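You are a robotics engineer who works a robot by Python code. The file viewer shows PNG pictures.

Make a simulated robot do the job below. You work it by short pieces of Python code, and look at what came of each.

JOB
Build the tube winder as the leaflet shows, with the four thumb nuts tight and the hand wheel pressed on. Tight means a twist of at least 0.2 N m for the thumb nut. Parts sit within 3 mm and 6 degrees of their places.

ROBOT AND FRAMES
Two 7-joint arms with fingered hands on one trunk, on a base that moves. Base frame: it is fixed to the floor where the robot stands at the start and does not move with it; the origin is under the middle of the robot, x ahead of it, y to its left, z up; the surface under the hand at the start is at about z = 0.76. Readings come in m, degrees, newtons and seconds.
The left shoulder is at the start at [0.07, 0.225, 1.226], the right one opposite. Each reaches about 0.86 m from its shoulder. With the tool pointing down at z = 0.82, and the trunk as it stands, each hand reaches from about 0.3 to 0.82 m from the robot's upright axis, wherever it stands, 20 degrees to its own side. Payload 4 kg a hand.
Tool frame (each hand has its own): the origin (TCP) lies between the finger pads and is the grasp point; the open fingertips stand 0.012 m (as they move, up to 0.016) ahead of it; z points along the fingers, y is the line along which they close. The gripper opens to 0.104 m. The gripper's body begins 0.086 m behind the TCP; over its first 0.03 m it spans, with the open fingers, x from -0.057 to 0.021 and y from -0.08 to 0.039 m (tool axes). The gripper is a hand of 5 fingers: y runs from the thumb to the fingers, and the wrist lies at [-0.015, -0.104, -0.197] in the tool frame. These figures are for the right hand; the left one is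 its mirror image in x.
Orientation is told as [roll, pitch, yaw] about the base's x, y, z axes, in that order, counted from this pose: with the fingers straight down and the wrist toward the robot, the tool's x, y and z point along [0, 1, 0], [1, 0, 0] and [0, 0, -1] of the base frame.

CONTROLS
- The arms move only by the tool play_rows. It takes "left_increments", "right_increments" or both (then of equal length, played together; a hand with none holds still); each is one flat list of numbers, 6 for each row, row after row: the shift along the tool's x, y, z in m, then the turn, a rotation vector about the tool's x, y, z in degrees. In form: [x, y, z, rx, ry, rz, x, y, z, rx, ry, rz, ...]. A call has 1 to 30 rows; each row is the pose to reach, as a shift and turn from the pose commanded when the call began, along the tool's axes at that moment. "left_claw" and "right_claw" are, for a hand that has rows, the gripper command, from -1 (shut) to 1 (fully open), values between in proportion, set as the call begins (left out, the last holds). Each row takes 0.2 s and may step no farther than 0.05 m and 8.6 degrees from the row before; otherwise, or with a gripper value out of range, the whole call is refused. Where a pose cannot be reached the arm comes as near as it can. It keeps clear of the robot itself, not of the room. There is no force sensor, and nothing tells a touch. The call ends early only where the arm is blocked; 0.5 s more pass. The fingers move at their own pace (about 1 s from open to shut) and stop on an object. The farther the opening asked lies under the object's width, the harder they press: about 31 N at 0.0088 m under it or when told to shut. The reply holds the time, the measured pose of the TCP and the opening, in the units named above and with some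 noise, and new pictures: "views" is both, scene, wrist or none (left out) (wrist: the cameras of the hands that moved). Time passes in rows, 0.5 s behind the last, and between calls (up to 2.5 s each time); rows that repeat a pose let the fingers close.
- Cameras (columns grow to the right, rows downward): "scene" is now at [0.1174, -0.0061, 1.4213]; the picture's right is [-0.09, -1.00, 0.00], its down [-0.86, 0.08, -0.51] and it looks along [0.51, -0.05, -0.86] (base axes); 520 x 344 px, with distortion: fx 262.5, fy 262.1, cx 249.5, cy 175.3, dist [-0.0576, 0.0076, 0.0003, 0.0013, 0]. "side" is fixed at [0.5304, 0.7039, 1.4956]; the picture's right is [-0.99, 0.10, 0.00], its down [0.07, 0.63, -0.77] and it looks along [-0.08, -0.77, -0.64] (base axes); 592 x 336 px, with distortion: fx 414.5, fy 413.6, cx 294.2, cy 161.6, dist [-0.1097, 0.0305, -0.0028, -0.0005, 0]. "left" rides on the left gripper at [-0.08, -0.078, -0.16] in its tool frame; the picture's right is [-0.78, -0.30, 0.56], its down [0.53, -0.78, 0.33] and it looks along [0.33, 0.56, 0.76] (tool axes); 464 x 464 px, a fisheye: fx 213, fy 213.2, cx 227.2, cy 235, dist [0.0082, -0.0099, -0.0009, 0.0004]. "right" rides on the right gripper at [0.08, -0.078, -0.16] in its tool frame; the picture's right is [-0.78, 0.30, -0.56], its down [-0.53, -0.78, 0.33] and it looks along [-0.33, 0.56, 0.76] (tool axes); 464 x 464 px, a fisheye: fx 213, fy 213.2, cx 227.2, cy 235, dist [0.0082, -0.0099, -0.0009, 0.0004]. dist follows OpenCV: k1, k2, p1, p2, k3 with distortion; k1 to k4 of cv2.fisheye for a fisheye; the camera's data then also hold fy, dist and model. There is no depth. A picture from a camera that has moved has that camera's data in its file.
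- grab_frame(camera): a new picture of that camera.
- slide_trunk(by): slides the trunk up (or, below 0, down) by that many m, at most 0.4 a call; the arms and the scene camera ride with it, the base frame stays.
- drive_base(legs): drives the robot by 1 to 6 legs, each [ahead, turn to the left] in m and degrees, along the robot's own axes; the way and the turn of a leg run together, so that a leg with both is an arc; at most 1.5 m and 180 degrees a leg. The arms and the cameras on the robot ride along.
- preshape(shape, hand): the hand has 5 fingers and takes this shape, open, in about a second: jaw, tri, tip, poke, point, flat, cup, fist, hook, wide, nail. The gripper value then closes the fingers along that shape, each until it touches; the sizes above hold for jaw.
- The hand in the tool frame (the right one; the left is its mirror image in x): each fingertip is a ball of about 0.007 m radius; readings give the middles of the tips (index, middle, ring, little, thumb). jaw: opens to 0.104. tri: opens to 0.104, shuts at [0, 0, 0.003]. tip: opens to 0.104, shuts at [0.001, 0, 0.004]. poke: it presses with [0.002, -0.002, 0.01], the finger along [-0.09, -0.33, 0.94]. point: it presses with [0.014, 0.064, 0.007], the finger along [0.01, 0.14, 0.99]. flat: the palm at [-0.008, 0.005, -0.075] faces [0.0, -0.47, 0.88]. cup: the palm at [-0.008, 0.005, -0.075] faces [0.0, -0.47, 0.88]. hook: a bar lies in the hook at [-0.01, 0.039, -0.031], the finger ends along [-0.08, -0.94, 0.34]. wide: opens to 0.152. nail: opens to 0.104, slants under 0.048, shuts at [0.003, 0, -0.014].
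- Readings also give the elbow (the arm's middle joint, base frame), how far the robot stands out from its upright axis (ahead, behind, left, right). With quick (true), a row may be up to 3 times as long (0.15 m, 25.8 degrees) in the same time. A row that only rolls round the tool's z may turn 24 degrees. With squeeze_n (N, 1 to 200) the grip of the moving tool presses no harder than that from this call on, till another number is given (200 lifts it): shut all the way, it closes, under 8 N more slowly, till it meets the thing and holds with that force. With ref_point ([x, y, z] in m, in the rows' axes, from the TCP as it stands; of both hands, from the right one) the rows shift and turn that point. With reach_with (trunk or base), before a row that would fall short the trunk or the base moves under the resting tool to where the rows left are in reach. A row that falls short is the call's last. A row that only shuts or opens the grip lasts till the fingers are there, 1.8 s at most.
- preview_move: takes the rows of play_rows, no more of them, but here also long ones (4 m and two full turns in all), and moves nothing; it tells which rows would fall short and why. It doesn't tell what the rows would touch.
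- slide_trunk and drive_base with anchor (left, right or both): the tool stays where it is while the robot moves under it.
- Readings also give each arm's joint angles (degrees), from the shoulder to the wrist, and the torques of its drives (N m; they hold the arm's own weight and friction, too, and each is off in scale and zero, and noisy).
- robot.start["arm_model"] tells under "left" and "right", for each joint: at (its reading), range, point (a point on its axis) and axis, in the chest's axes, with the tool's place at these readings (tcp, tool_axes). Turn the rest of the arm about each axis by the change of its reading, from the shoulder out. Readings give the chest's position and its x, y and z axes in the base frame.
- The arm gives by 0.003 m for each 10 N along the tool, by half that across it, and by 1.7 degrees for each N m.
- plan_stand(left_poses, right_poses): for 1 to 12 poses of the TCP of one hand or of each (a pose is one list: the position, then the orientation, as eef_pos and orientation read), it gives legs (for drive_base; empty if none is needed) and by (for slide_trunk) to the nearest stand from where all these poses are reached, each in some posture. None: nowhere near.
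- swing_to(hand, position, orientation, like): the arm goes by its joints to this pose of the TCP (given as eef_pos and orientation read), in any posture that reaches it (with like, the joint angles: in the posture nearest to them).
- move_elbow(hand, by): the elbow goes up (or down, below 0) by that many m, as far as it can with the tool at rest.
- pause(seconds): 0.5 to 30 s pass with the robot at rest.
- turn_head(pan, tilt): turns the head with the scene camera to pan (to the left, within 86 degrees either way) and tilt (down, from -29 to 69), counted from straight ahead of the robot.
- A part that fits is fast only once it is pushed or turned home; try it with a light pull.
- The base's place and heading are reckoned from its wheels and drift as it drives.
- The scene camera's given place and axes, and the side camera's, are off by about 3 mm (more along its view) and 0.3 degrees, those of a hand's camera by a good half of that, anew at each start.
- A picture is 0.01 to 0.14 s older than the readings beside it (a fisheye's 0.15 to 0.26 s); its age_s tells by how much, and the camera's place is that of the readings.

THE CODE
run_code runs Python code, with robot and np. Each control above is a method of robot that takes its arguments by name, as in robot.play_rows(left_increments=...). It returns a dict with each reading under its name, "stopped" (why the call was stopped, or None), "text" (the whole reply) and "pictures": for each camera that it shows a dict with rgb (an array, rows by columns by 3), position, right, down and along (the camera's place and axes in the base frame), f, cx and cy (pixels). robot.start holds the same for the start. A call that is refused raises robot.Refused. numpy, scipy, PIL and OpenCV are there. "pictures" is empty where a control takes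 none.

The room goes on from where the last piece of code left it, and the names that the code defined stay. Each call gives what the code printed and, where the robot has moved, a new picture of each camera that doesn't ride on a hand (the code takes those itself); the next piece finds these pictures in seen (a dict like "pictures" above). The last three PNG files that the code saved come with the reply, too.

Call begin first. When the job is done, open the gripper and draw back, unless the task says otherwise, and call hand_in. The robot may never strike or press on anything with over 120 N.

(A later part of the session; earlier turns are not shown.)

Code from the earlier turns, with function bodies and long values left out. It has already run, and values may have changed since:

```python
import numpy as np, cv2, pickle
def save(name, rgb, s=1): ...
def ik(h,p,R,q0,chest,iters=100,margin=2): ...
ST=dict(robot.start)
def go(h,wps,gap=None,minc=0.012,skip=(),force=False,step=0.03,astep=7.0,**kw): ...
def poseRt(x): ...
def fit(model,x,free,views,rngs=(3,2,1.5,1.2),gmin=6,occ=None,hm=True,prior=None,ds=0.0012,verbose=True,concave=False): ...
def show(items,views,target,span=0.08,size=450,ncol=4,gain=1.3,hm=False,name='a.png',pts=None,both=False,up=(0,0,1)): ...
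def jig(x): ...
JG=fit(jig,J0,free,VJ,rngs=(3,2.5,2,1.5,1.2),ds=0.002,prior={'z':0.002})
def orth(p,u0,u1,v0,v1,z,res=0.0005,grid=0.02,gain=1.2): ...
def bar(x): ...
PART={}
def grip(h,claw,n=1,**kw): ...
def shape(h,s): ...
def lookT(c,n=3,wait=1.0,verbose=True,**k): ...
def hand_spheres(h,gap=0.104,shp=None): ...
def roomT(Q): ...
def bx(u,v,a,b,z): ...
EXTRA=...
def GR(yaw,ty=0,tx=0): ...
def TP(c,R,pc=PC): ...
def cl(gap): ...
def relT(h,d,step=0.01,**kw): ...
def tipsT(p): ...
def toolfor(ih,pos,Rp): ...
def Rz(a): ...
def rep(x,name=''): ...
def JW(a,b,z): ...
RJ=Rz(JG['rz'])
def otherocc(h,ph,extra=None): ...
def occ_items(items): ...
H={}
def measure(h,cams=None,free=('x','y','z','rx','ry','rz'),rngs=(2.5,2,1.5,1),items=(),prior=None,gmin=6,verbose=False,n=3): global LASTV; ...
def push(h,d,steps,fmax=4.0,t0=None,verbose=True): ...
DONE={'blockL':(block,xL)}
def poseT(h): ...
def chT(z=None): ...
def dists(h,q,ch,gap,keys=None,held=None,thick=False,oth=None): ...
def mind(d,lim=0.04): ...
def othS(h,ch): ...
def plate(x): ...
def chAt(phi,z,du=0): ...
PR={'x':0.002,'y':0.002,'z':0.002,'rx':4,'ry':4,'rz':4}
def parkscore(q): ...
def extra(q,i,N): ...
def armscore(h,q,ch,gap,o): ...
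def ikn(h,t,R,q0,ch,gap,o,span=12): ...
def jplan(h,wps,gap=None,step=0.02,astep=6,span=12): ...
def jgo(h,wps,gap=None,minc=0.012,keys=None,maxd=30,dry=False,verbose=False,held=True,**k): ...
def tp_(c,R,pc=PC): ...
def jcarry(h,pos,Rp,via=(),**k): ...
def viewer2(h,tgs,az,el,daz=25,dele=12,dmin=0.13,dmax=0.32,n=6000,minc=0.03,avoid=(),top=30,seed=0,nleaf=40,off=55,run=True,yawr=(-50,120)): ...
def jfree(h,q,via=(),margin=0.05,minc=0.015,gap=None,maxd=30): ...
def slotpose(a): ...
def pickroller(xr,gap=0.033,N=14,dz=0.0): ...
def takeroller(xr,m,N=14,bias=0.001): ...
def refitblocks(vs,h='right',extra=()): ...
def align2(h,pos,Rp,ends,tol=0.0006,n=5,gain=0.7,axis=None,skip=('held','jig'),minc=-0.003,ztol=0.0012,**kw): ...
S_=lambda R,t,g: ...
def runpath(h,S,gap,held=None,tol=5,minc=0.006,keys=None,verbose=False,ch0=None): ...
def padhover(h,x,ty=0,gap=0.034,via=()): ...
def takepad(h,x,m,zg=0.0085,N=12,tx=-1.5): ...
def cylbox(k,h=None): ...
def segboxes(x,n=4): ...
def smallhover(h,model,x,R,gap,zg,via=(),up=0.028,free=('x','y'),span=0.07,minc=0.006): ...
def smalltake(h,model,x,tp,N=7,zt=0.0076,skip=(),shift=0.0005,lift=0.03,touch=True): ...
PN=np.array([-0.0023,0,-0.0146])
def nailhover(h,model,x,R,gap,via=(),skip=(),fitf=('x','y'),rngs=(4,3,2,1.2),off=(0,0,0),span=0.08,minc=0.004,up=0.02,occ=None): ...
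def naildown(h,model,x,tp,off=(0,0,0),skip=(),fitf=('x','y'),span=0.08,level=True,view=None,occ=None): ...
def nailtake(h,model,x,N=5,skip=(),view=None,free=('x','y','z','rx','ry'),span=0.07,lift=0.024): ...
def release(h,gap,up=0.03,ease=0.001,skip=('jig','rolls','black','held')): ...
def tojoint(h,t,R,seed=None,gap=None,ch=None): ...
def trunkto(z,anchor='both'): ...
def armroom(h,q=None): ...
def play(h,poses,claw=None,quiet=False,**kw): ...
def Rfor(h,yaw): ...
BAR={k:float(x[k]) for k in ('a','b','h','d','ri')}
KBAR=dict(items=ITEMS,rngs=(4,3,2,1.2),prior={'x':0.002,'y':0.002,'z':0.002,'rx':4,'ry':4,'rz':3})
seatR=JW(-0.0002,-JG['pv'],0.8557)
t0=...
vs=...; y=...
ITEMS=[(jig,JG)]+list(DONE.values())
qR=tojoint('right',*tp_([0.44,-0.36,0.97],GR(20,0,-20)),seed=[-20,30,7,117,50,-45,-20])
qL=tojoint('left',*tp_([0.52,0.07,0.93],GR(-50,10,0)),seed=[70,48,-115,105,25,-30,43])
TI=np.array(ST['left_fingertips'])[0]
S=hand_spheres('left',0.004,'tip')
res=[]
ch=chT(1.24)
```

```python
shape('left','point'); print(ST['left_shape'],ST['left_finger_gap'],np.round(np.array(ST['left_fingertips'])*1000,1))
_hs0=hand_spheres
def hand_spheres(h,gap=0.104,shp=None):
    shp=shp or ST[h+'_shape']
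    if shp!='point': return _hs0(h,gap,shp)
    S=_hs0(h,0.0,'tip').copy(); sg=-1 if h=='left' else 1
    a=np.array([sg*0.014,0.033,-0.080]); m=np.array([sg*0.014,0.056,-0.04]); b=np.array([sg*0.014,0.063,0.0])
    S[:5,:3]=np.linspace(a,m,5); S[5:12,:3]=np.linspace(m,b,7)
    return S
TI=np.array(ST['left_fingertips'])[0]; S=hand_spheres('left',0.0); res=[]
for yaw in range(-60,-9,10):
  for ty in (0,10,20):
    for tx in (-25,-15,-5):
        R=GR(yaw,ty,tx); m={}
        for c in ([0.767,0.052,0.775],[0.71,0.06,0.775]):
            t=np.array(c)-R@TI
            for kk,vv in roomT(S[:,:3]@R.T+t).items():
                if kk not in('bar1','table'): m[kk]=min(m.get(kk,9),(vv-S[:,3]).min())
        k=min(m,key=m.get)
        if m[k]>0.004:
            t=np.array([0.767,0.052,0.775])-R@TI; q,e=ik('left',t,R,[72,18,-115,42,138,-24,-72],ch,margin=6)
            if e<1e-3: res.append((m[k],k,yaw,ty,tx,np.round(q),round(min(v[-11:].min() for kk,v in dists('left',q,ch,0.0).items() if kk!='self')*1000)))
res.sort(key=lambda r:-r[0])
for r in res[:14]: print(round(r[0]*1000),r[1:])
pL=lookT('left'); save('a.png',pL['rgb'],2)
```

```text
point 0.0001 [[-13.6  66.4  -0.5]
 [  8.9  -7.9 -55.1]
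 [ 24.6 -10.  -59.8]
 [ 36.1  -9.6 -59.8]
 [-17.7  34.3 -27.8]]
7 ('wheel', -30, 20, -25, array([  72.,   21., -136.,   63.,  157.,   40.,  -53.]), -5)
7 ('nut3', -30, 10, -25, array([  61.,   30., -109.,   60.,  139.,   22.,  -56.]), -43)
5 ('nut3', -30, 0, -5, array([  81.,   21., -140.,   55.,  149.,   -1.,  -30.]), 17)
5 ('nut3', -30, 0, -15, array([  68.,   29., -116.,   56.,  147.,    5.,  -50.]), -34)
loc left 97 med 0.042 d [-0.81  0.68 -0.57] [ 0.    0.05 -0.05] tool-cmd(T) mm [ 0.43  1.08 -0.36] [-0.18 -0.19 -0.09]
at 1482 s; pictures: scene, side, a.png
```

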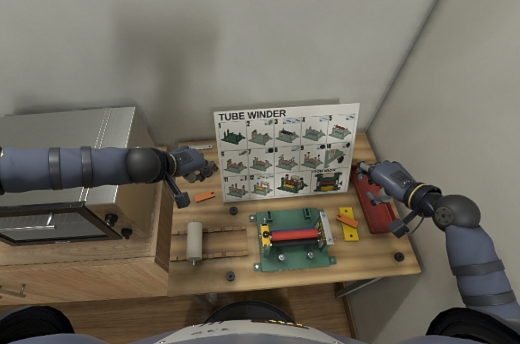

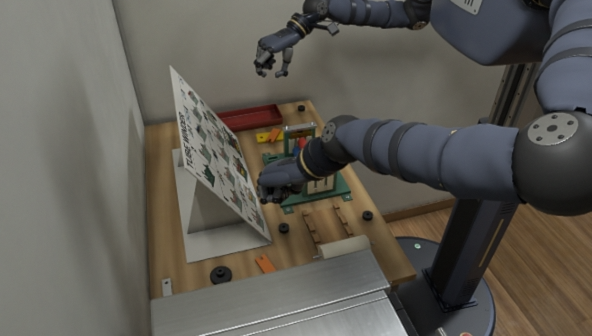

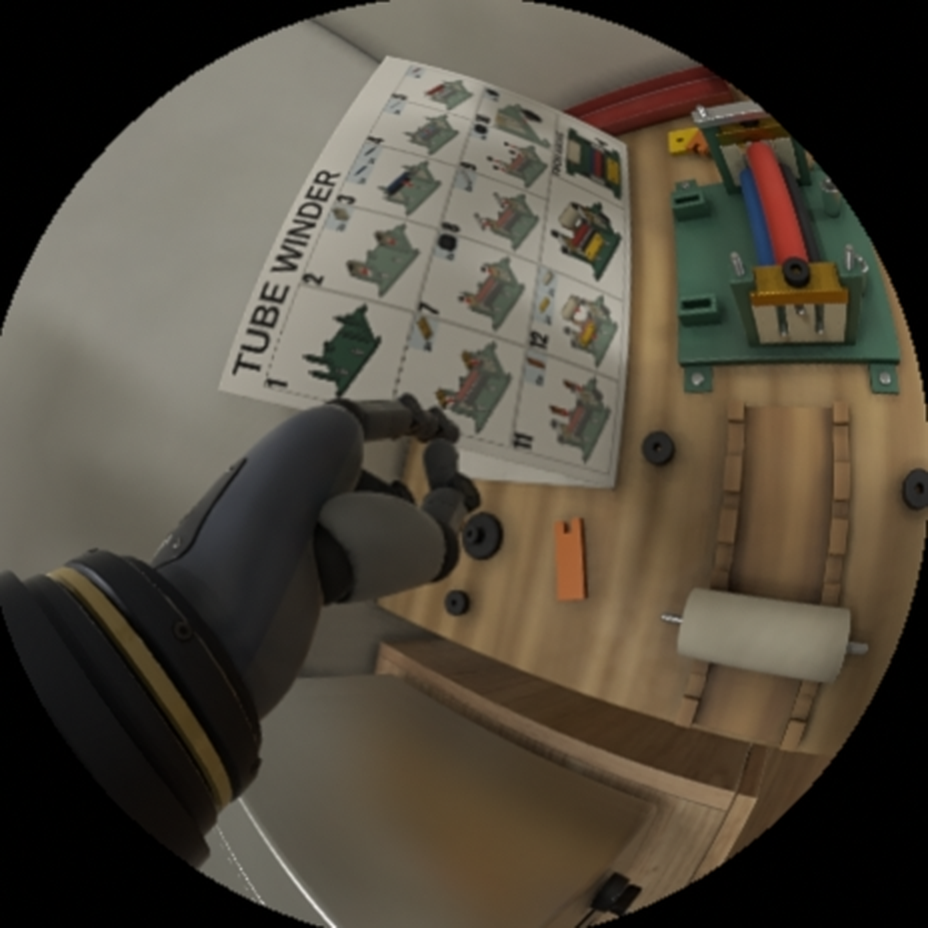

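```python
def hand_spheres(h,gap=0.104,shp=None):
    shp=shp or ST[h+'_shape']
    if shp!='point': return _hs0(h,gap,shp)
    S=_hs0(h,0.0,'tip').copy(); sg=-1 if h=='left' else 1
    a=np.array([sg*0.014,0.033,-0.080]); m=np.array([sg*0.014,0.058,-0.04]); b=np.array([sg*0.014,0.066,0.0])
    S[:5,:3]=np.linspace(a,m,5); S[5:12,:3]=np.linspace(m,b,7)
    S[51:56,:3]=np.linspace([sg*0.008,-0.018,-0.052],[sg*0.015,0.012,-0.028],5); S[56:59,:3]=np.linspace([sg*0.015,0.012,-0.028],[sg*0.018,0.034,-0.028],3); S[51:59,3]+=0.002
    return S
print(np.round(_hs0('left',0.0,'tip')[46:61]*1000))
S=hand_spheres('left',0.0); res=[]
for yaw in range(-60,-9,10):
  for ty in (0,10,20):
    for tx in (-15,-5,5,12):
        R=GR(yaw,ty,tx); m={}
        for c in ([0.767,0.052,0.775],[0.71,0.06,0.775]):
            t=np.array(c)-R@TI
            for kk,vv in roomT(S[:,:3]@R.T+t).items():
                if kk not in('bar1','table'): m[kk]=min(m.get(kk,9),(vv-S[:,3]).min())
        k=min(m,key=m.get)
        if m[k]>0.008:
            t=np.array([0.767,0.052,0.775])-R@TI; q,e=ik('left',t,R,[72,18,-115,42,138,-24,-72],chT(1.26),margin=6)
            if e<1e-3:
                for _ in range(3): q,e=ikn('left',t,R,q,chT(1.26),0.0,othS('left',chT(1.26)))
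                res.append((m[k],k,yaw,ty,tx,np.round(q),round(min(v[-11:].min() for kk,v in dists('left',q,chT(1.26),0.0).items() if kk!='self')*1000)))
res.sort(key=lambda r:-r[0])
for r in res[:14]: print(round(r[0]*1000),r[1:])
```

```text
[[ 38.  -7. -54.   7.]
 [ 36.  -8. -62.   7.]
 [ -4. -28. -95.  14.]
 [ -4. -28. -82.  14.]
 [ -4. -28. -70.  15.]
 [ -3. -27. -50.  10.]
 [ -3. -24. -41.  10.]
 [ -2. -21. -32.   9.]
 [ -2. -18. -24.   8.]
 [ -1. -15. -15.   8.]
 [ -1. -15. -15.   8.]
 [ -0. -11.  -6.   8.]
 [ -0.  -7.   3.   7.]
 [ -9.  22. -86.  14.]
 [ -7.   8. -92.  14.]]
21 ('back', -50, 20, 12, array([  78.,   15., -131.,   44.,  103.,  -23.,  -19.]), 64)
21 ('leaf', -30, 0, 12, array([  77.,   14., -131.,   35.,  129.,  -31.,  -15.]), 58)
19 ('back', -40, 10, 12, array([  77.,   14., -130.,   38.,  117.,  -28.,  -19.]), 64)
19 ('back', -40, 0, 5, array([  74.,   16., -129.,   33.,  148.,  -27.,  -45.]), 31)
19 ('leaf', -40, 20, 12, array([  79.,   15., -129.,   47.,   84.,  -27.,    8.]), 73)
18 ('back', -50, 10, 5, array([  75.,   16., -131.,   36.,  145.,  -22.,  -54.]), 37)
18 ('wheel', -50, 20, 5, array([  79.,   18., -134.,   48.,   99.,  -12.,  -12.]), 45)
18 ('wheel', -40, 10, 5, array([  78.,   18., -133.,   46.,  115.,  -17.,  -14.]), 46)
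18 ('wheel', -30, 0, 5, array([  78.,   18., -133.,   44.,  128.,  -18.,  -12.]), 42)
16 ('back', -60, 20, 5, array([  76.,   18., -132.,   40.,  146.,  -16.,  -68.]), 35)
15 ('wheel', -30, 10, 5, array([  79.,   18., -130.,   51.,   81.,  -20.,   26.]), 54)
14 ('wheel', -40, 20, 5, array([  79.,   18., -132.,   53.,   65.,  -19.,   29.]), 55)
13 ('wheel', -50, 20, -5, array([  76.,   21., -135.,   51.,  140.,    3.,  -51.]), 15)
12 ('back', -60, 20, 12, array([  77.,   14., -132.,   36.,  129.,  -24.,  -53.]), 56)
at 1482 s; pictures: none, as the robot has not moved
```

```python
trunkto(1.25)
Rd=GR(-40,10,12); x1=dict(PART['bar1'][1]); x1.update(BAR)
jgo('left',[tp_([0.66,0.055,0.88],Rd,TI),tp_([0.745,0.055,0.83],Rd,TI),tp_([0.765,0.053,0.795],Rd,TI)],gap=0.0,minc=0.01,step=0.03,astep=8)
p=lookT('left'); tp=tipsT(p)[0]; print(np.round(tp*1000,1))
x1=fit(bar,x1,['x','y','rz'],[p],rngs=(4,3,2,1.2),hm=False)
show([(bar,x1)],[p],[0.76,0.075,0.77],0.13,600,2,gain=1.5,both=True,pts=[tp])
```

```text
left pos [0.5031 0.1552 0.9337] ori [ 10.1  -0.1 -40.6] err mm [0.3 0.3 0.2] deg [ 0.  -0.1 -0.2] gap 0.0001 q [84.7, 53.5, -107.8, 120.0, 43.9, -45.1, 37.9] elb [0.2644, 0.4679, 1.2261] t 1484.3
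right pos [ 0.4947 -0.2826  0.974 ] ori [  0.  -20.   29.5] err mm [ 0.1 -0.2  0.8] deg [-0.  -0.  -0.1] gap 0.0292 q [-14.4, 38.1, 15.5, 131.1, 54.1, -59.8, -9.1] elb [0.0887, -0.4654, 0.9993] t 1484.3
chest [0.0253, -0.0348, 1.2524] [-0.746, 0.194]
left [  85.   54. -108.  120.   44.  -45.   38.] {}
right [-14.  38.  16. 131.  54. -60.  -9.] {}
path clearance mm {'back': (21, 9), 'table': (27, 9), 'leaf': (18, 2), 'bar1': (21, 9)}
  end q [  79.   19. -121.   45.  102.  -32.  -11.] elbow [0.422 0.243 1.182] ik 0.0
left at [0.724 0.105 0.811] [ 10.  12. -40.] q [77.0, 20.2, -113.9, 46.1, 94.8, -35.2, -9.4] chest 1.2509 {'back': 23, 'table': 27, 'bar1': 22}
loc left 0 med 0 d [0. 0. 0.] [0. 0. 0.] tool-cmd(T) mm [-0.6  -1.49 -0.59] [0.08 0.13 0.02]
[761.2  53.1 794.7]
fit n 199 med 0.25 x=764.25(0.17) y=85.55(0.23) rz=90.47(0.32)
at 1489 s; pictures: scene, side, a.png
```

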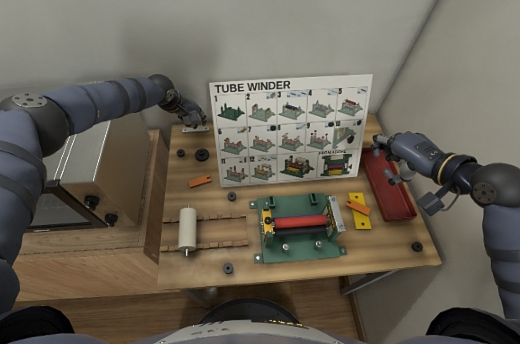

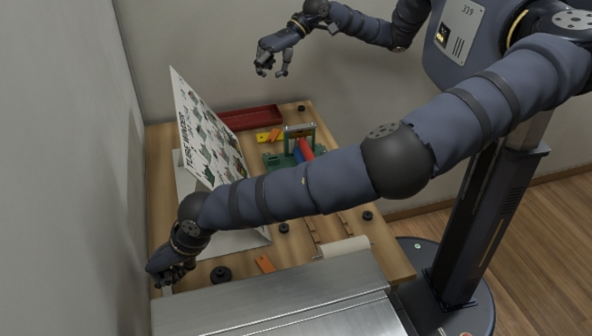

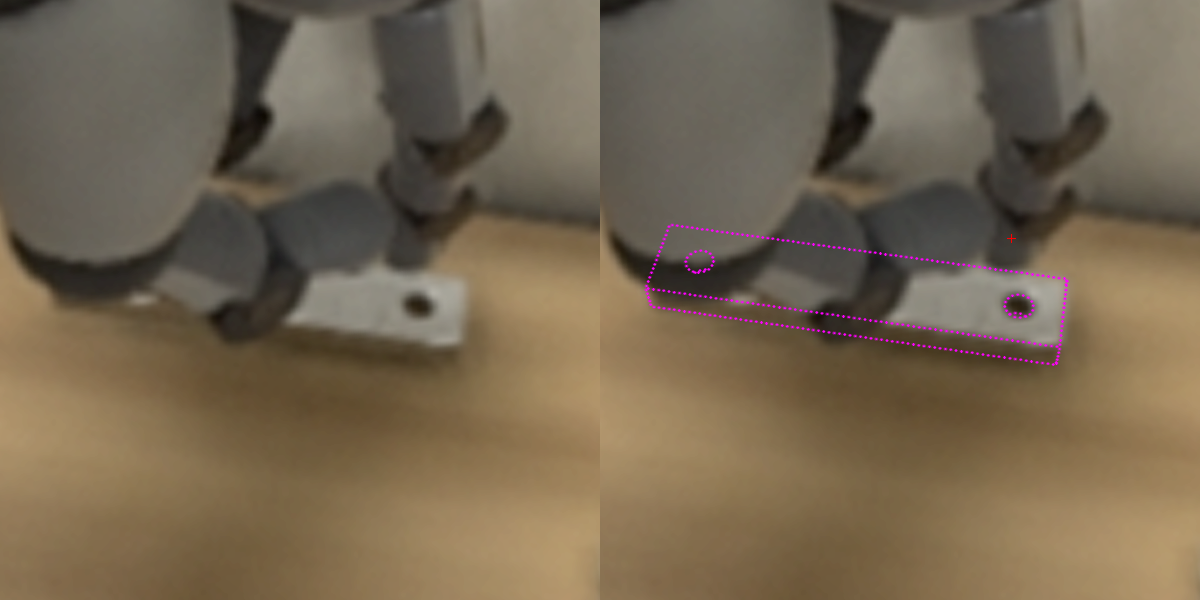

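```python
hole=poseRt(x1)[1]-0.036*poseRt(x1)[0][:,0]+[0,0,0.007]; print(hole)
relT('left',hole+[-0.001,0,0.011]-tp,step=0.006,minc=0.0,skip=('bar1',),quiet=True)
p=lookT('left'); print(np.round(tipsT(p)[0]*1000,1))
ok,tot=push('left',[0,0,-1],[0.002,0.001,0.001,0.001,0.001,0.001,0.001],fmax=2.5)
if not ok:
    relT('left',[-0.022,0.002,0],step=0.003,minc=-0.004,skip=('bar1',),quiet=True)
p=lookT('left'); tp=tipsT(p)[0]; print(np.round(tp*1000,1),armroom('left'))
show([(bar,x1)],[p],[0.75,0.075,0.77],0.13,600,2,gain=1.5,both=True,pts=[tp])
```

```text
[0.7645 0.0495 0.768 ]
loc left 0 med 0 d [0. 0. 0.] [0. 0. 0.] tool-cmd(T) mm [ 0.08 -0.61 -2.88] [0.04 0.11 0.03]
[764.2  50.4 776.8]
  2.0 mm F [-0.5 -0.1  0.7] lag [-0.8 -0.9 -0.6] gap 0.0001
  3.0 mm F [-0.3 -0.   0.9] lag [-0.3 -1.7 -0.6] gap 0.0001
  4.0 mm F [-0.3 -0.2  0.2] lag [ 1.1 -1.5  0.2] gap 0.0001
  5.0 mm F [-0.9  0.5 -1.1] lag [-0.4 -0.5 -0.2] gap 0.0958
  6.0 mm F [-1.   0.9 -2.3] lag [-0.3  0.1  0.5] gap 0.0
  7.0 mm F [-0.8  1.3 -3.5] lag [-0.6 -1.2  1.4] gap 0.0
loc left 0 med 0 d [0. 0. 0.] [0. 0. 0.] tool-cmd(T) mm [0.87 1.19 2.46] [-0.4  -0.25  0.12]
[742.3  54.6 775. ] 0.04919657961715522
at 1502 s; pictures: scene, side, a.png
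```

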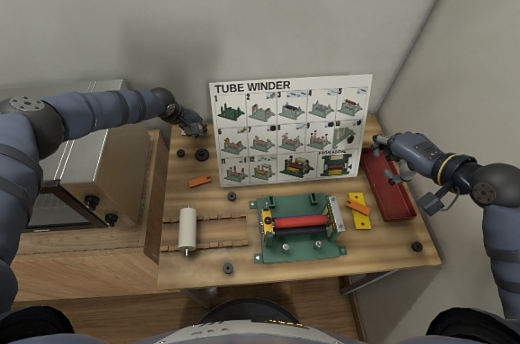

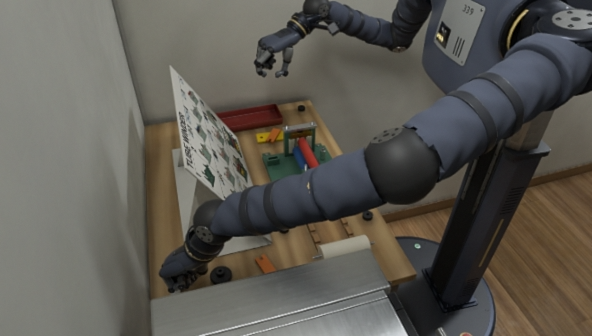

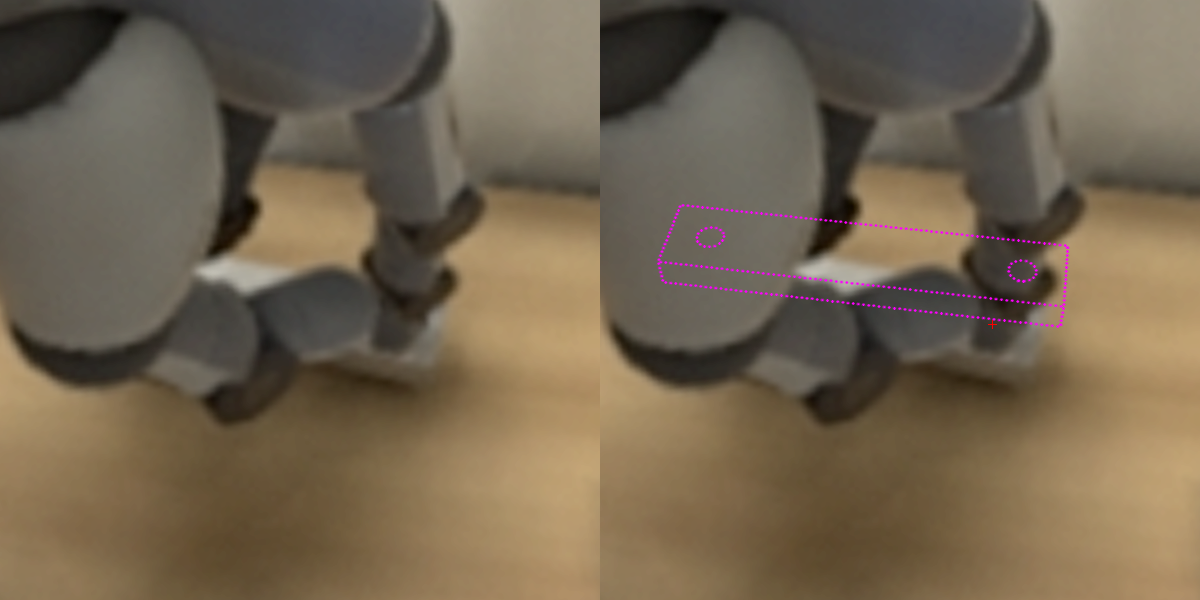

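```python
relT('left',[-0.031,0.004,0],step=0.003,minc=-0.004,skip=('bar1',),quiet=True)
relT('left',[0,0,0.03],step=0.006,minc=-0.004,skip=('bar1',),quiet=True)
relT('left',[0.0,0.0,0.03],step=0.01,minc=0.004,skip=('bar1',),quiet=True)
p=lookT('left'); tp=tipsT(p)[0]; print(np.round(tp*1000,1),armroom('left'))
save('a.png',orth(p,0.66,0.80,0.01,0.15,0.768,res=0.0002,grid=0.01,gain=1.5))
```

```text
loc left 24 med 0.046 d [-0.24  0.1  -0.33] [-0.04 -0.01 -0.07] tool-cmd(T) mm [-0.47  0.66 -1.55] [ 0.03  0.12 -0.01]
[711.3  59.1 831.5] 0.09137408014563682
at 1508 s; pictures: scene, side, a.png
```

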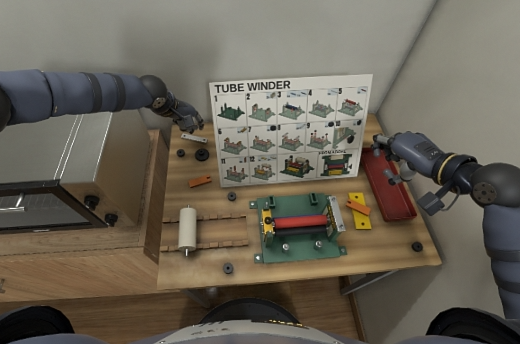

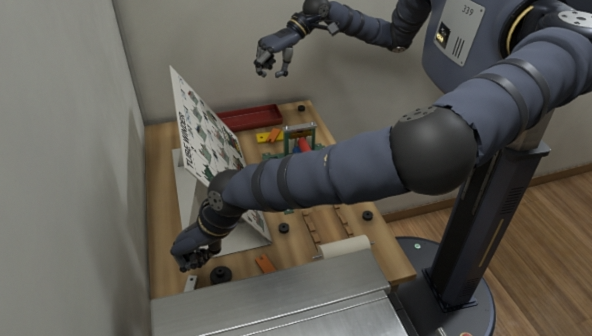

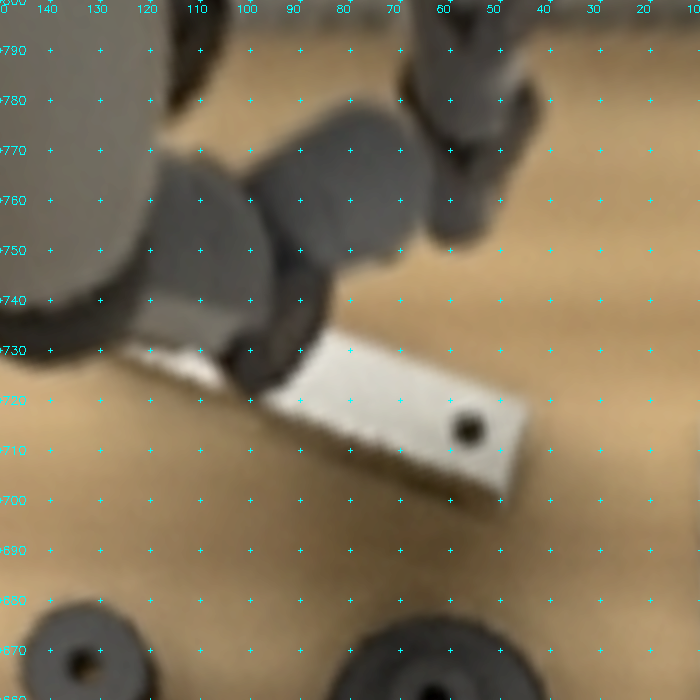

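```python
x1.update(x=0.7263,y=0.090,rz=70.); x1=fit(bar,x1,['x','y','rz'],[p],rngs=(4,3,2,1.2),hm=False,occ=otherocc('left',dict(p,hand=None)) if False else None)
EXTRA['bar1']=segboxes(x1,5)
S=hand_spheres('left',0.031,'nail')
for ty in (6,10,14,18,22):
    t,R=tp_([x1['x'],x1['y'],0.7685],GR(x1['rz']-90,ty,0),PN); d={kk:vv-S[:,3] for kk,vv in roomT(S[:,:3]@R.T+t).items() if kk not in ('bar1','table')}
    q,e=ik('left',t,R,ST['left_joint angles'],chT(),margin=6)
    for _ in range(4): q,e=ikn('left',t,R,q,chT(),0.031,othS('left',chT()))
    print(ty,mind(d,0.03),round(e,4),np.round(q),round(armroom('left',q)*1000))
```

```text
fit n 224 med 0.15 x=726.48(0.15) y=90.15(0.22) rz=70.03(0.28)
6 {'back': 20, 'leaf': 0, 'nut3': 8, 'wheel': 16} 0.0 [  76.   15. -135.   47.   69.  -15.   53.] 39
10 {'back': 20, 'leaf': -9, 'nut3': 8, 'wheel': 16} 0.0 [  76.   15. -133.   48.   59.  -20.   59.] 45
14 {'back': 21, 'leaf': -18, 'nut3': 8, 'wheel': 15} 0.0 [  75.   15. -131.   49.   52.  -24.   62.] 51
18 {'back': 21, 'leaf': -22, 'nut3': 8, 'wheel': 15} 0.0 [  75.   13. -132.   49.   48.  -28.   65.] 59
22 {'back': 22, 'leaf': -20, 'nut3': 9, 'wheel': 14} 0.0 [  74.   13. -131.   49.   44.  -32.   65.] 62
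at 1508 s; pictures: none, as the robot has not moved
```

```python
Rx,tx_=poseRt(x1); n_=-Rx[:,1]; A=tx_+0.034*Rx[:,0]-0.021*n_; A[2]=0.7692; B=A+0.027*(Rz(-10)@n_); print(A,B)
S=hand_spheres('left',0.0); res=[]; ch=chT()
for yaw in range(-40,11,10):
  for ty in (0,10,20,30):
    for tx in (0,6,12,20):
        R=GR(yaw,ty,tx); m={}
        for c in (A,B):
            t=np.array(c)-R@TI
            for kk,vv in roomT(S[:,:3]@R.T+t).items():
                if kk not in('bar1','table'): m[kk]=min(m.get(kk,9),(vv-S[:,3]).min())
        k=min(m,key=m.get)
        if m[k]>0.012:
            q,e=ik('left',B-R@TI,R,ST['left_joint angles'],ch,margin=6)
            if e<1e-3:
                for _ in range(3): q,e=ikn('left',B-R@TI,R,q,ch,0.0,othS('left',ch))
                res.append((min(m[k],armroom('left',q)-0.01),k,yaw,ty,tx,np.round(q),round(armroom('left',q)*1000)))
res.sort(key=lambda r:-r[0])
for r in res[:8]: print(round(r[0]*1000),r[1:])
```

```text
[0.7184 0.1293 0.7692] [0.7417 0.1158 0.7692]
30 ('nut3', -10, 0, 20, array([  82.,   21., -132.,   50.,  109.,  -36.,   23.]), 56)
29 ('nut3', -30, 10, 20, array([  82.,   21., -130.,   48.,  104.,  -36.,    0.]), 56)
29 ('nut3', -20, 10, 20, array([  83.,   19., -132.,   51.,   98.,  -38.,   17.]), 63)
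26 ('nut3', -40, 20, 20, array([  83.,   21., -131.,   54.,   89.,  -33.,    0.]), 59)
26 ('nut3', -30, 20, 20, array([  83.,   20., -131.,   55.,   83.,  -38.,   16.]), 65)
25 ('nut3', -10, 0, 12, array([  83.,   25., -132.,   60.,   88.,  -27.,   42.]), 45)
24 ('nut3', -20, 10, 12, array([  83.,   24., -131.,   60.,   79.,  -30.,   36.]), 48)
23 ('oven', -40, 10, 20, array([  81.,   20., -131.,   44.,  114.,  -35.,  -19.]), 52)
at 1508 s; pictures: none, as the robot has not moved
```

```python
Rd=GR(-22,10,20)
jgo('left',[tp_(A+[0,-0.02,0.05],Rd,TI),tp_(A+[0,0,0.02],Rd,TI)],gap=0.0,minc=0.008,step=0.03,astep=8)
p=lookT('left'); tp=tipsT(p)[0]; print(np.round(tp*1000,1))
relT('left',A+[0,0,0.003]-tp,step=0.006,minc=-0.002,quiet=True)
ok,tot=push('left',[0,0,-1],[0.001,0.001,0.001,0.001,0.001],fmax=1.8)
if not ok: relT('left',[0,0,0.0012],minc=-0.01,quiet=True)
p=lookT('left'); tp=tipsT(p)[0]; print(np.round(tp*1000,1))
relT('left',B-A,step=0.003,minc=-0.01,skip=('bar1',),quiet=True)
relT('left',[-0.004,0.002,0.0],step=0.003,minc=-0.01,skip=('bar1',),quiet=True)
relT('left',[0,0,0.04],step=0.008,minc=-0.01,skip=('bar1',),quiet=True)
jgo('left',[tp_([0.70,0.06,0.84],GR(-40,10,12),TI)],gap=0.0,minc=0.008)
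p=lookT('left')
save('a.png',orth(p,0.66,0.80,0.01,0.15,0.768,res=0.0002,grid=0.01,gain=1.5))
```

```text
path clearance mm {'table': (21, 4), 'nut3': (36, 4), 'bar1': (17, 4)}
  end q [  87.   27. -130.   63.   90.  -39.   23.] elbow [0.418 0.289 1.22 ] ik 0.0
left at [0.666 0.165 0.814] [ 10.  20. -22.] q [83.6, 28.0, -124.0, 62.3, 85.2, -41.3, 21.9] chest 1.2545 {'table': 22, 'bar1': 17}
loc left 0 med 0 d [0. 0. 0.] [0. 0. 0.] tool-cmd(T) mm [ 0.15  0.25 -1.72] [ 0.02  0.12 -0.1 ]
[715.2 131.4 788.7]
  1.0 mm F [-0.2  0.3  0.1] lag [-0.   1.2 -0.6] gap 0.0
  2.0 mm F [ 0.3  0.  -1. ] lag [-1.   0.8  0.8] gap 0.0
  3.0 mm F [-0.3  0.  -0.1] lag [-0.3  0.3 -1. ] gap 0.0
  4.0 mm F [ 0.2 -0.1 -0.5] lag [-0.4  0.4  0. ] gap 0.0
  5.0 mm F [-0.   0.  -0.1] lag [ 0.9  1.1 -0.2] gap 0.0
loc left 0 med 0 d [0. 0. 0.] [0. 0. 0.] tool-cmd(T) mm [-0.55  0.1  -0.23] [-0.13  0.1  -0.12]
[717.6 129.1 768.8]
path clearance mm {'table': (39, 0), 'bar1': (32, 0)}
  end q [  88.   32. -121.   77.   77.  -35.   17.] elbow [0.407 0.318 1.231] ik 0.0
left at [0.659 0.112 0.856] [ 10.  12. -40.] q [88.5, 32.4, -121.8, 76.7, 77.1, -35.5, 17.3] chest 1.2508 {}
loc left 29 med 0.035 d [-0.35 -0.01 -0.38] [-0.   -0.02 -0.05] tool-cmd(T) mm [ 0.28 -0.19 -0.32] [0.1  0.17 0.17]
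at 1524 s; pictures: scene, side, a.png
```

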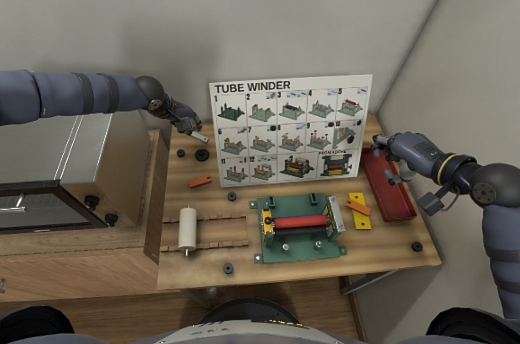

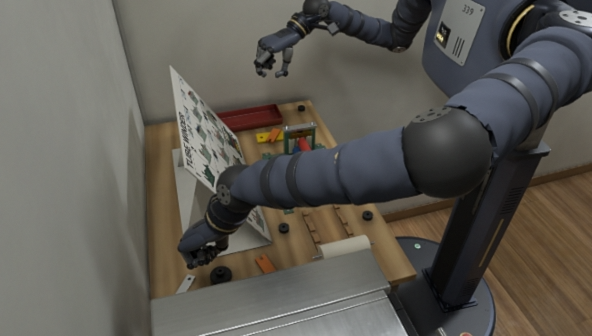

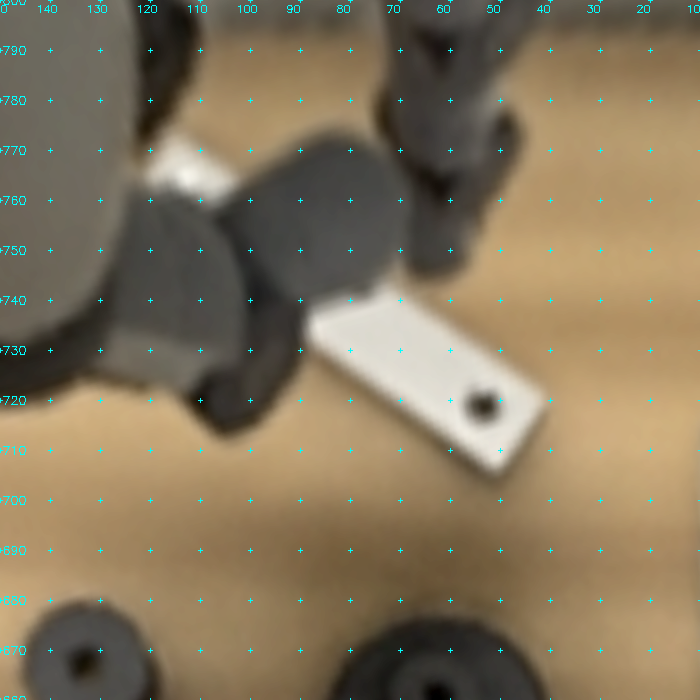

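```python
x1.update(x=0.740,y=0.0825,rz=54.); x1=fit(bar,x1,['x','y','rz'],[p],rngs=(4,3,2,1.2),hm=False)
EXTRA['bar1']=segboxes(x1,5)
relT('left',[-0.01,0.0,0.01],minc=0.01,quiet=True)
shape('left','nail'); grip('left',cl(0.031),1,quiet=True)
S=hand_spheres('left',0.031,'nail')
for ty in (4,8,12,16):
    t,R=tp_([x1['x'],x1['y'],0.7685],GR(x1['rz']-90,ty,0),PN); d={kk:vv-S[:,3] for kk,vv in roomT(S[:,:3]@R.T+t).items() if kk not in ('bar1','table')}
    q,e=ik('left',t,R,ST['left_joint angles'],chT(),margin=6)
    for _ in range(4): q,e=ikn('left',t,R,q,chT(),0.031,othS('left',chT()))
    print(ty,mind(d,0.03),round(e,4),np.round(q),round(armroom('left',q)*1000))
```

```text
fit n 227 med 0.16 x=739.37(0.20) y=83.11(0.22) rz=55.18(0.33)
4 {'back': 14, 'leaf': 28, 'nut3': 19, 'wheel': 30} 0.0 [  71.   13. -129.   31.  142.  -17.  -35.] 28
8 {'back': 16, 'leaf': 20, 'nut3': 19, 'wheel': 29} 0.0 [  73.   13. -132.   36.  125.  -13.  -19.] 35
12 {'back': 17, 'leaf': 12, 'nut3': 19, 'wheel': 28} 0.0 [  73.   13. -132.   39.   97.  -12.    7.] 40
16 {'back': 17, 'leaf': 5, 'nut3': 19, 'wheel': 27} 0.0 [  74.   13. -132.   42.   72.  -13.   30.] 45
at 1528 s; pictures: scene, side
```

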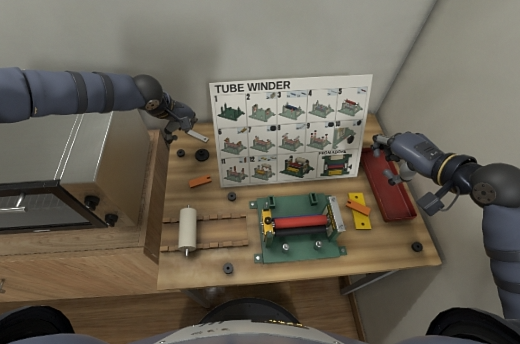

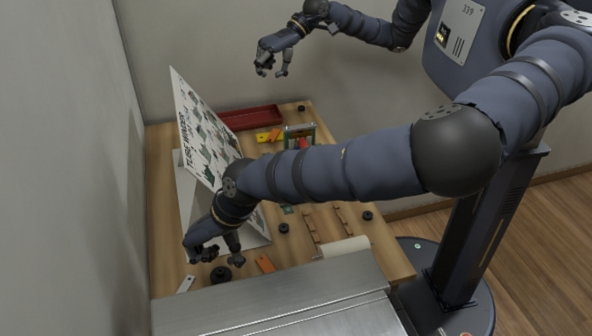

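```python
Rb=GR(x1['rz']-90,8,0)
x1,tp,c=nailhover('left',bar,x1,Rb,0.031,fitf=('x','y','rz'),span=0.13)
x1=naildown('left',bar,x1,tp,skip=('bar1',),fitf=('x','y','rz'),span=0.13); print(ST['left_joint angles'],armroom('left'))
```

```text
path clearance mm {'back': (16, 5), 'table': (20, 5), 'oven': (40, 5), 'leaf': (21, 5), 'nut3': (27, 5), 'wheel': (36, 5), 'bar1': (15, 5)}
  end q [  76.   16. -131.   42.  112.  -13.   -7.] elbow [0.421 0.229 1.161] ik 0.0002
left at [0.742 0.087 0.774] [  8.   -0.  -34.8] q [74.9, 17.3, -125.6, 42.6, 105.3, -15.2, -4.6] chest 1.2477 {'back': 17, 'table': 19, 'leaf': 23, 'nut3': 25, 'bar1': 14}
loc left 0 med 0 d [0. 0. 0.] [0. 0. 0.] tool-cmd(T) mm [ 0.65 -0.49 -1.61] [-0.22  0.24 -0.23]
[[759.1  69.6 786.1]
 [720.9  97.2 787.4]]
fit n 196 med 0.29 x=739.12(0.14) y=82.95(0.15) rz=55.14(0.26)
loc left 0 med 0 d [0. 0. 0.] [0. 0. 0.] tool-cmd(T) mm [0.59 0.14 0.49] [ 0.1   0.27 -0.22]
fit n 194 med 0.25 x=739.45(0.14) y=82.92(0.15) rz=55.05(0.28)
miss [ 0.4 -0.6 -2.1] [[758.2  69.8 775.5]
 [719.9  97.3 775.7]]
  2.0 mm F [-0.3 -0.1  1. ] lag [0.4 0.3 0.9] gap 0.032
  3.0 mm F [-1.1  0.1  1.9] lag [-0.7  0.1 -0.5] gap 0.032
  4.0 mm F [-1.   0.   1.6] lag [-0.3 -0.  -0.2] gap 0.032
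  5.0 mm F [-1.   0.   1.5] lag [-0.4 -0.4  0.1] gap 0.032
  6.0 mm F [-0.7 -0.   1.2] lag [0.3 0.8 0.4] gap 0.032
  7.0 mm F [-0.1  0.2  0.7] lag [ 0.1 -0.4  0.2] gap 0.032
  8.0 mm F [-1.2 -0.3  0.4] lag [1.1 1.2 0. ] gap 0.032
  9.0 mm F [-1.1  0.2 -1.6] lag [1.4 1.1 1.3] gap 0.0313
loc left 0 med 0 d [0. 0. 0.] [0. 0. 0.] tool-cmd(T) mm [0.06 0.38 0.8 ] [ 0.03  0.15 -0.13]
[[758.   69.2 767.1]
 [720.6  97.2 766.9]] part [739.4  82.9 768.5]
[70.4, 16.2, -121.4, 38.1, 105.9, -13.6, -9.5] 0.02400700042523897
at 1543 s; pictures: scene, side, a.png
```

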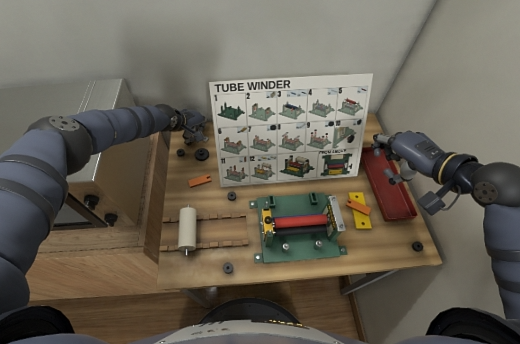

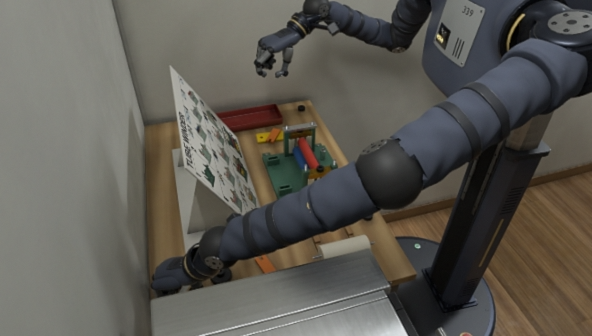

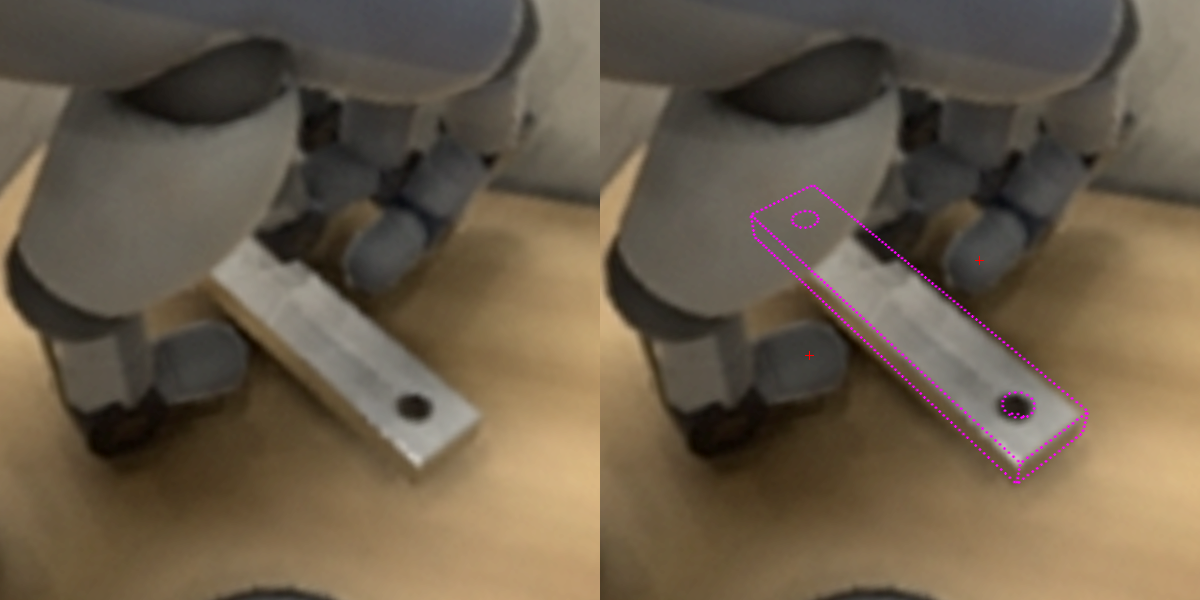

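```python
y,vs=nailtake('left',bar,x1,skip=('bar1',),span=0.13,lift=0.03); EXTRA.pop('bar1'); print(ST['left_joint angles'],armroom('left'))
```

```text
left pos [0.7201 0.2091 0.7534] ori [  8.   -1.7 -25.4] err mm [1.3 1.1 1.2] deg [-0.  -0.1 -0.2] gap 0.0153 q [70.4, 16.4, -121.3, 38.2, 105.9, -13.5, -9.6] elb [0.3693, 0.2943, 1.1318] t 1545.4
loc left 0 med 0 d [0. 0. 0.] [0. 0. 0.] tool-cmd(T) mm [ 0.3  -0.83 -1.6 ] [ 0.18  0.2  -0.14]
gap 0.013
[74.4, 19.0, -122.2, 44.9, 95.7, -14.7, 1.8] 0.032765767889212594
at 1548 s; pictures: scene, side, a.png
```

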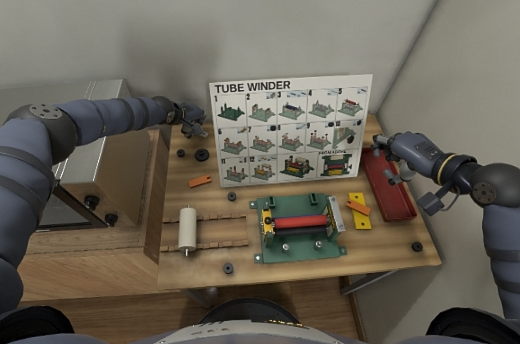

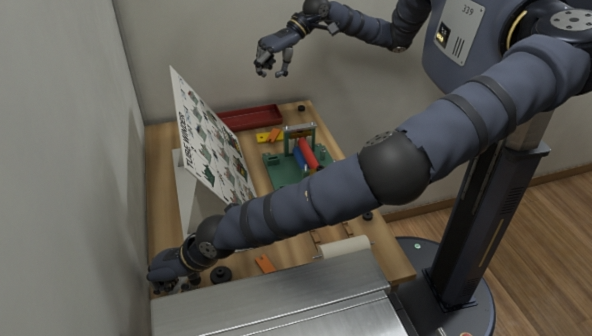

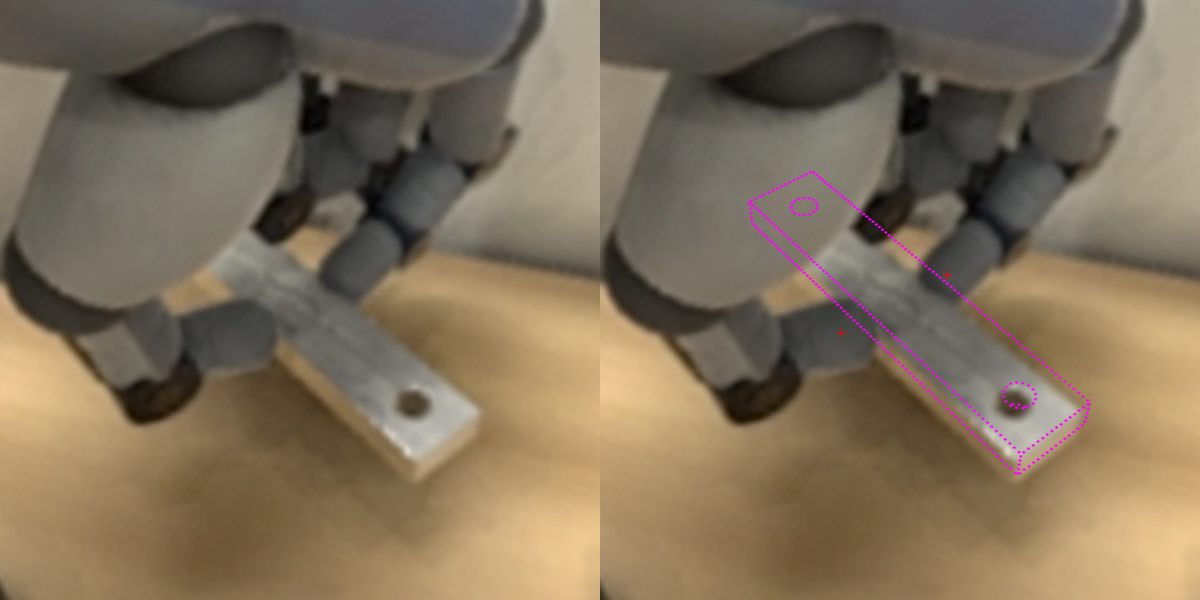

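```python
m_,x_,ih=H['left']; H['left']=(m_,x_,(ih[0]+[0,-0.0015,0.0012],ih[1])); ih=H['left'][2]
go('left',[TP([0.72,0.09,0.85],GR(-45,8,0),PN)],minc=0.012,step=0.015,quiet=True)
go('left',[TP([0.62,0.10,0.89],GR(-55,8,0),PN)],minc=0.012,step=0.02,quiet=True)
go('left',[TP([0.52,0.07,0.91],GR(-58,8,0),PN)],minc=0.015,step=0.02)
trunkto(1.35)
seatL=JW(-0.0001,JG['pv'],0.8565); RpL=RJ
wps=[toolfor(ih,[0.42,-0.06,0.93],Rz(8)),toolfor(ih,seatL+[0,0,0.06],RpL),toolfor(ih,seatL+[0,0,0.035],RpL)]
jgo('left',wps,step=0.03,astep=8,minc=0.008)
tg=[seatL+[0.036,0,0.018],seatL+[-0.036,0,0.018]]
q=viewer2('right',tg,-100,22,daz=18,dele=14,dmax=0.26,avoid=[toolfor(ih,seatL+[0,0,0.018],RpL)],n=9000)
KBAR['items']=ITEMS
y,vs,chg=measure('left',**KBAR); rep(y); print(chg,ST['left_finger_gap'])
show([(bar,y),(jig,JG)],vs,seatL+[0,0,0.025],0.13,600,2,gain=1.3,both=True)
```

```text
left pos [0.507  0.1593 0.8949] ori [  8.    0.  -48.5] err mm [ 0.5  1.  -1. ] deg [ 0.  -0.  -0.1] gap 0.013 q [87.9, 51.1, -117.7, 112.9, 49.7, -31.1, 28.2] elb [0.2743, 0.4577, 1.2358] t 1552.5
left pos [0.5068 0.1595 0.8948] ori [  8.    0.  -48.5] err mm [ 0.3  1.2 -1.1] deg [ 0.  -0.  -0.1] gap 0.013 q [71.9, 46.5, -114.1, 101.3, 35.4, -25.0, 33.5] elb [0.2847, 0.44, 1.2689] t 1554.7
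right pos [ 0.4942 -0.282   0.9725] ori [  0.  -20.   29.5] err mm [-0.4  0.4 -0.7] deg [-0.  -0.  -0.1] gap 0.0292 q [-19.4, 32.5, 9.2, 120.1, 52.6, -46.3, -21.8] elb [0.0571, -0.4403, 1.0824] t 1554.7
chest [0.026, -0.0343, 1.3496] [-0.844, 0.096]
left [  72.   46. -114.  101.   35.  -25.   34.] {}
right [-19.  32.   9. 120.  53. -46. -22.] {}
path clearance mm {'jig': (19, 9)}
  end q [  68.   23. -117.  105.   31.  -29.   27.] elbow [0.4   0.268 1.225] ik 0.0
left at [ 0.381 -0.114  0.885] [  7.9  -1.5 -89.8] q [68.4, 22.8, -117.5, 105.7, 30.7, -29.4, 27.7] chest 1.3503 {'jig': 19}
viewer d 0.139 az -101 el 24 at [ 0.506 -0.135  0.856] [ -8. -36.  67.] [  58.   35. -119.   76.   55.   34.    2.]
path clearance mm {'rwall': (39, 22), 'jig': (38, 25), 'arm': (38, 22)}
right at [ 0.506 -0.135  0.856] [ -7.6 -36.2  67.2] q [56.2, 36.1, -114.8, 76.1, 50.0, 31.6, 4.7] chest 1.3484 {}
 at [ 379.41 -112.82  890.33] rpy [ 2.37 -0.29  1.06]
0.001285924473229895 0.013
at 1565 s; pictures: scene, side, a.png
```

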